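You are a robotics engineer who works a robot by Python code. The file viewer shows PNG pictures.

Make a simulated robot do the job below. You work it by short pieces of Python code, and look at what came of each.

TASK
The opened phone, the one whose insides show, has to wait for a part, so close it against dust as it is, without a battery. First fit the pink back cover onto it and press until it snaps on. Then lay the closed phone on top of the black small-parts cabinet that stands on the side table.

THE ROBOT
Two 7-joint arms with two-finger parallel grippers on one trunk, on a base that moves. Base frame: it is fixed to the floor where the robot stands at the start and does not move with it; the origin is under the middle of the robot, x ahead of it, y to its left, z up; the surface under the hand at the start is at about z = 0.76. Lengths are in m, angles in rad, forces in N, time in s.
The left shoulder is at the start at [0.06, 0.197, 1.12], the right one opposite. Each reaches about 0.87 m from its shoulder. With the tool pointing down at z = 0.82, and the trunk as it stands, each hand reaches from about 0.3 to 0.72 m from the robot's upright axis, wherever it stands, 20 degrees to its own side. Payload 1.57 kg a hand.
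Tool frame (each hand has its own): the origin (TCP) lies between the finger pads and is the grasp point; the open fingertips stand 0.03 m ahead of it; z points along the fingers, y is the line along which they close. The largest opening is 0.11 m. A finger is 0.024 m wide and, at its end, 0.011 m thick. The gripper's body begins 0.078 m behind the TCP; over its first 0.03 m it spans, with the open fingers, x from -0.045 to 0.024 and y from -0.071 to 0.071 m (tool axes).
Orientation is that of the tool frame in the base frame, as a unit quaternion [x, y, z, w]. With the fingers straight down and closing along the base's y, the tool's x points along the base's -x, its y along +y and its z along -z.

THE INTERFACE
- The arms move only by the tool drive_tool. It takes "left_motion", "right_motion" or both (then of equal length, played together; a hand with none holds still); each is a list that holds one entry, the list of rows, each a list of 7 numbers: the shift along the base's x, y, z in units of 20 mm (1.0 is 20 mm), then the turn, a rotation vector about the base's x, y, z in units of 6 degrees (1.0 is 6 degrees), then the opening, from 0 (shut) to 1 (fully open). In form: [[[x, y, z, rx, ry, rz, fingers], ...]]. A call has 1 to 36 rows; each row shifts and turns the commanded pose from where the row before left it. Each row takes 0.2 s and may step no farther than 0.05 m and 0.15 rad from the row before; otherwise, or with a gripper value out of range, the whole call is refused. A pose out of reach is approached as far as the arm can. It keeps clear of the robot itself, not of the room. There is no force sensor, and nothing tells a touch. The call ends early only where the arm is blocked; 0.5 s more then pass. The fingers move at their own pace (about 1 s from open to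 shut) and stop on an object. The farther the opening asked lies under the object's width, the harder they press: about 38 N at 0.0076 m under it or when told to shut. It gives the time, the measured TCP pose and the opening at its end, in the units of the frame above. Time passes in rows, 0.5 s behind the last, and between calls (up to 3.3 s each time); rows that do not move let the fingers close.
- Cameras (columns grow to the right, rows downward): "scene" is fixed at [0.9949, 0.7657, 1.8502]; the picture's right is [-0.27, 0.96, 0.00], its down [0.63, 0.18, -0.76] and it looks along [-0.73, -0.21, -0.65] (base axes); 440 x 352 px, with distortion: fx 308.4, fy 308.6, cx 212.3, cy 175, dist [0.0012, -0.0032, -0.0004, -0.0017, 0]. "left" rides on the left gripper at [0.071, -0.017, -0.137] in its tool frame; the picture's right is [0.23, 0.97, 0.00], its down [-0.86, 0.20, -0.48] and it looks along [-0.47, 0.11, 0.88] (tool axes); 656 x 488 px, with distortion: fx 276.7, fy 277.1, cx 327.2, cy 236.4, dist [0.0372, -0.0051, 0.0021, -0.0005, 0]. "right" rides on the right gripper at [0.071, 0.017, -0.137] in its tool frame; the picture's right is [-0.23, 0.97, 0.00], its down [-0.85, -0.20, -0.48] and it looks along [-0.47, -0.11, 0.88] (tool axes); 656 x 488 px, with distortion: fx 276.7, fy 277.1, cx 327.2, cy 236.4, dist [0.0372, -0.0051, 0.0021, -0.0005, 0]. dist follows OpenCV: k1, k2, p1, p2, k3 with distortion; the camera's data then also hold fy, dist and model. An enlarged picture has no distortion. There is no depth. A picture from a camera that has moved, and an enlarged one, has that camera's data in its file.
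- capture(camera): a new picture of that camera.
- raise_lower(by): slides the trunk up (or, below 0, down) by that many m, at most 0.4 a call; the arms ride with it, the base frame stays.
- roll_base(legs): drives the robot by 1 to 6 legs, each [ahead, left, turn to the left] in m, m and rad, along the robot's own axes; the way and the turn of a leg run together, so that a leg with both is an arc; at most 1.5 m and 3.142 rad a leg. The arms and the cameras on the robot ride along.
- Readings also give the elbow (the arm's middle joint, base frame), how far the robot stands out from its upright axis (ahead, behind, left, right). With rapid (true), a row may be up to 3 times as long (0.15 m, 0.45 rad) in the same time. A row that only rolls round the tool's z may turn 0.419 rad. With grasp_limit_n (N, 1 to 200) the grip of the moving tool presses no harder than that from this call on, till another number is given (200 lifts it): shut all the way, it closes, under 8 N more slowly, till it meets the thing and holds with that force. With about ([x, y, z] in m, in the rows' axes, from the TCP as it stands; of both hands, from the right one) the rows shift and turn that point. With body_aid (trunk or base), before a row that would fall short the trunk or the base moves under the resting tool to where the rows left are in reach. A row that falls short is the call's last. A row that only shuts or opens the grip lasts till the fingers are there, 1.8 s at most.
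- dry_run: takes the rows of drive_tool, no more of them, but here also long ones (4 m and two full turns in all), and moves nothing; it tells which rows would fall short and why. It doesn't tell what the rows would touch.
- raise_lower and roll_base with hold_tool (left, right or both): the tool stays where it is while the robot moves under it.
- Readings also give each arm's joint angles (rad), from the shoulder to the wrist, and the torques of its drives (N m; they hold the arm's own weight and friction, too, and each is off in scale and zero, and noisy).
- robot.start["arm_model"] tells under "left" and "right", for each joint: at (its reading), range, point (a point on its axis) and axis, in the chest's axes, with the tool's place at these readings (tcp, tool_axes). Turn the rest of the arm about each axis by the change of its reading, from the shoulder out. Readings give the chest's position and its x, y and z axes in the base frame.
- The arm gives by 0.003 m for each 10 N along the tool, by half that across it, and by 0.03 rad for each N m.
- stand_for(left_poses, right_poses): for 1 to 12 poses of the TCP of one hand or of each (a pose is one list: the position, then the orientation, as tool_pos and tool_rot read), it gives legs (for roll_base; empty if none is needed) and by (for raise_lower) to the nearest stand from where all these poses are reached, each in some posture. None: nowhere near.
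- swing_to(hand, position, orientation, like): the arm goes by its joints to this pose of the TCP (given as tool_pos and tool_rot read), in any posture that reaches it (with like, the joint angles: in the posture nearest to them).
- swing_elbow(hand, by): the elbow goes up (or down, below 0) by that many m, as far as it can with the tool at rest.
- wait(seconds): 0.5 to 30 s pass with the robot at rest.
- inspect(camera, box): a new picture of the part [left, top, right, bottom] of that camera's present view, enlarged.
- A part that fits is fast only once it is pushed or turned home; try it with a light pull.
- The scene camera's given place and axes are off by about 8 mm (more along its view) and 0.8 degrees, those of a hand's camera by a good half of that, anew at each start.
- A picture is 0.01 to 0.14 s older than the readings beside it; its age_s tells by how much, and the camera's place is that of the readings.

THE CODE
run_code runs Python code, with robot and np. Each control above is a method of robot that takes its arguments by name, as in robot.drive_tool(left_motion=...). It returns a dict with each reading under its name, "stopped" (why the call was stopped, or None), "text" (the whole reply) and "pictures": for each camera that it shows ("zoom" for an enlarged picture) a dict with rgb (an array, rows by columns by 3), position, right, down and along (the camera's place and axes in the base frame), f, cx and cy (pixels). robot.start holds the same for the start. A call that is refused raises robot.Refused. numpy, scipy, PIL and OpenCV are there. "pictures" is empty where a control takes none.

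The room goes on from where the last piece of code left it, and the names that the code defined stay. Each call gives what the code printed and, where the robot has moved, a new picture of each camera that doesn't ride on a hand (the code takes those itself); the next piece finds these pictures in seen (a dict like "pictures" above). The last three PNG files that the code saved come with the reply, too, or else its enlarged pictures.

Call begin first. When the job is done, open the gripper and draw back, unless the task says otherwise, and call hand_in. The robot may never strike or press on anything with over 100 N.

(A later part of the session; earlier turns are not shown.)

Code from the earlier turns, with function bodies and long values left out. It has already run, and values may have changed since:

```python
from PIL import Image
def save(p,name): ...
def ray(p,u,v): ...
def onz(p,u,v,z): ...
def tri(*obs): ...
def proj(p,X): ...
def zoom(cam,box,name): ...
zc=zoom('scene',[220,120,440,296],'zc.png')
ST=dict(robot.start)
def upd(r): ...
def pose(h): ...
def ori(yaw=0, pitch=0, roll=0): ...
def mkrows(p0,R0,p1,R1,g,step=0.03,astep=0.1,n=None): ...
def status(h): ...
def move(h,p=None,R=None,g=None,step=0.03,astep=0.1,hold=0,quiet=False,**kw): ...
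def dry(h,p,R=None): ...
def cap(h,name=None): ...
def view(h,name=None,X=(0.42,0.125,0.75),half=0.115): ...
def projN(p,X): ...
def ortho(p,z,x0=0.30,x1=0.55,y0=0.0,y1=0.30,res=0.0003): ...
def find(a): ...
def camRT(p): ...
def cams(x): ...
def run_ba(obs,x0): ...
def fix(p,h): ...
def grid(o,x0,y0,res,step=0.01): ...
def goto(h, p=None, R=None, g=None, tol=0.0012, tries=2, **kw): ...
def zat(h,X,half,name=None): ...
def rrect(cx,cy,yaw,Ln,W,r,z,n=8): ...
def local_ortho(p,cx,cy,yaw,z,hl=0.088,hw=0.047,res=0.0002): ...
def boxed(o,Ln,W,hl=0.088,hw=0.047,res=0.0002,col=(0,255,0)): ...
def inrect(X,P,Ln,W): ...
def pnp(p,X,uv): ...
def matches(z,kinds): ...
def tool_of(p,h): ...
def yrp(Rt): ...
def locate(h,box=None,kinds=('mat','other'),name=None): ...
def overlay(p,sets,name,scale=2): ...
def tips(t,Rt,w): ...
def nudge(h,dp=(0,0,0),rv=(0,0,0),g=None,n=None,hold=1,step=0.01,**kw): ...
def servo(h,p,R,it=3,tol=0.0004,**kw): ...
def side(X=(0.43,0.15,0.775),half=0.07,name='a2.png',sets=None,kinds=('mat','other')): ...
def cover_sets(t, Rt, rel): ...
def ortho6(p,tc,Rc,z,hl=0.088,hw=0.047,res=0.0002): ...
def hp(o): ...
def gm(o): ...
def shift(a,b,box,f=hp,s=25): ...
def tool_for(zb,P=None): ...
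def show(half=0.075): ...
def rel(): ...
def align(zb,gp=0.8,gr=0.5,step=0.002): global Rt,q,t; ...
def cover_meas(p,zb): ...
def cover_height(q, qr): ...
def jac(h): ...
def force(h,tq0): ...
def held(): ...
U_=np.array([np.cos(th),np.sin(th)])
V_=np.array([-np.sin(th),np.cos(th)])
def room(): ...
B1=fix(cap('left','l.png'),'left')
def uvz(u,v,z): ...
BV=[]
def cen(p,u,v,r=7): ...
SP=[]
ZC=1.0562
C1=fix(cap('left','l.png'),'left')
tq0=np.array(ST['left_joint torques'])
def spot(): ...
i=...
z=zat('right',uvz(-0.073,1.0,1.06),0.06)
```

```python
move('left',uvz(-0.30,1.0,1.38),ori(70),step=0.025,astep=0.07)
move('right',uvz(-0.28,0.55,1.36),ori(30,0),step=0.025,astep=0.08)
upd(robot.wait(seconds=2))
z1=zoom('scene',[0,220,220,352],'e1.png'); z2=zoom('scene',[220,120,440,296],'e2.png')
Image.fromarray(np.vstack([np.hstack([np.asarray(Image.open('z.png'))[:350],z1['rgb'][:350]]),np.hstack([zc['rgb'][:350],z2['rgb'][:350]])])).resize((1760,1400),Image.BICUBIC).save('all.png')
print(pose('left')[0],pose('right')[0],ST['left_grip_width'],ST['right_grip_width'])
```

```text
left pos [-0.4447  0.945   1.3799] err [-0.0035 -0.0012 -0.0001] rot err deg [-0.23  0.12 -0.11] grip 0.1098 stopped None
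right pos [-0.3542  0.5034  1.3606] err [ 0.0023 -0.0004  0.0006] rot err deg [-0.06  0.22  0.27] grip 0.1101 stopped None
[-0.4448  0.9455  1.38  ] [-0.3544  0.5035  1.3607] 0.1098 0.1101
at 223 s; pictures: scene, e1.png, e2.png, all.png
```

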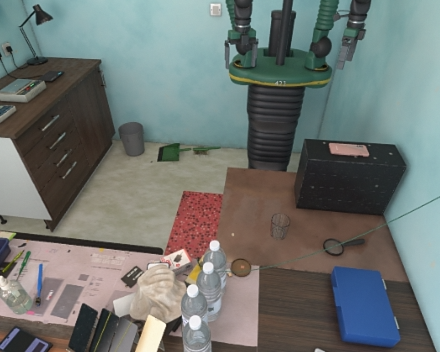

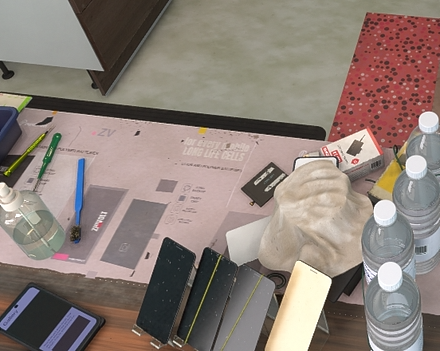

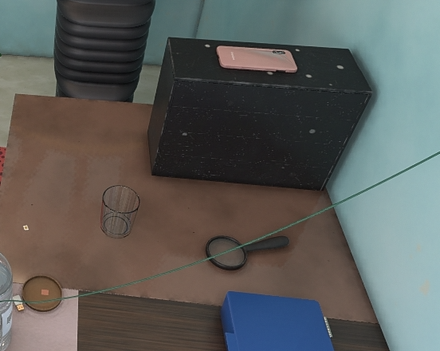

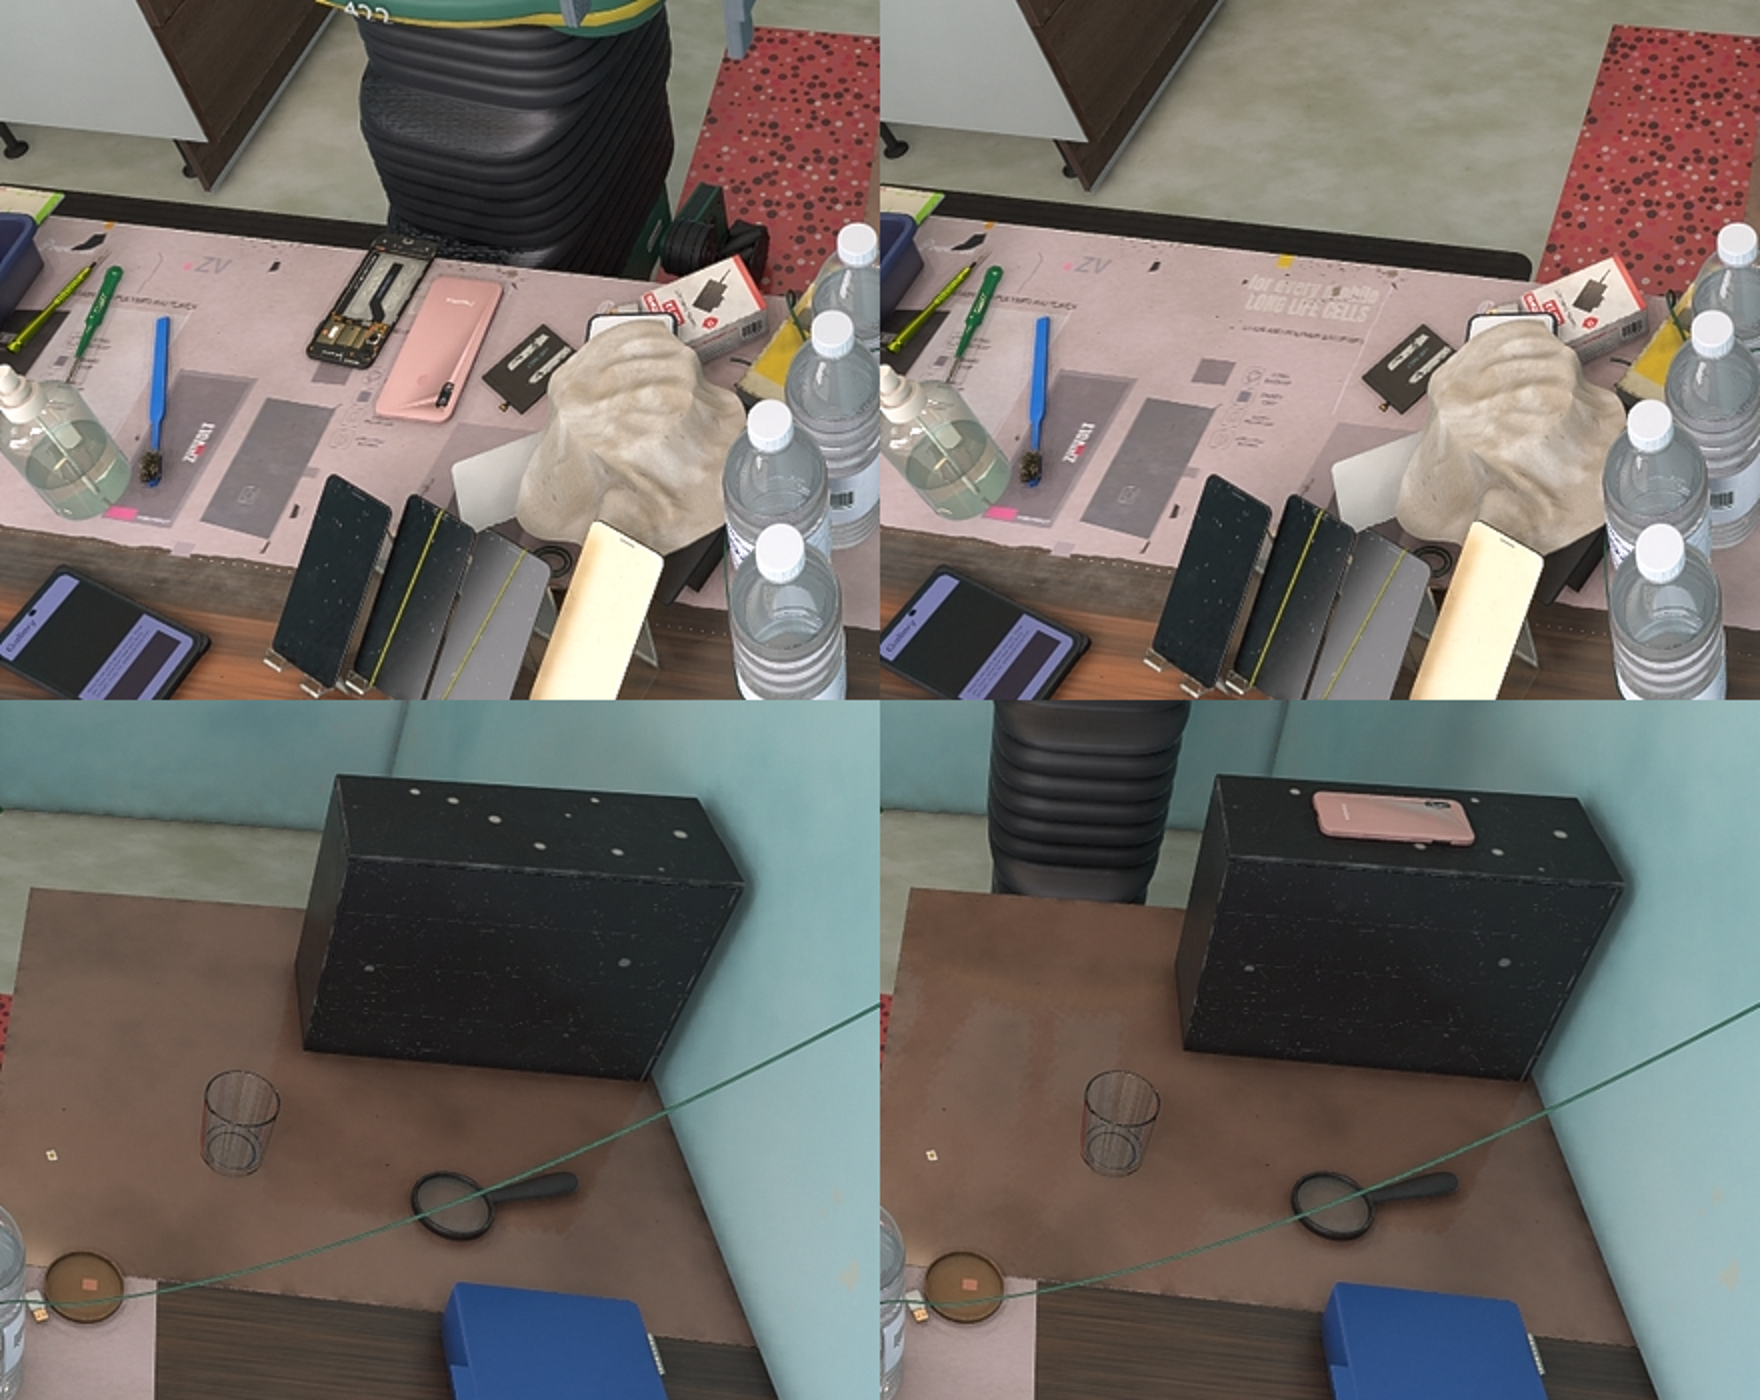

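Request:
hand_in()

```text
Handed in.
```

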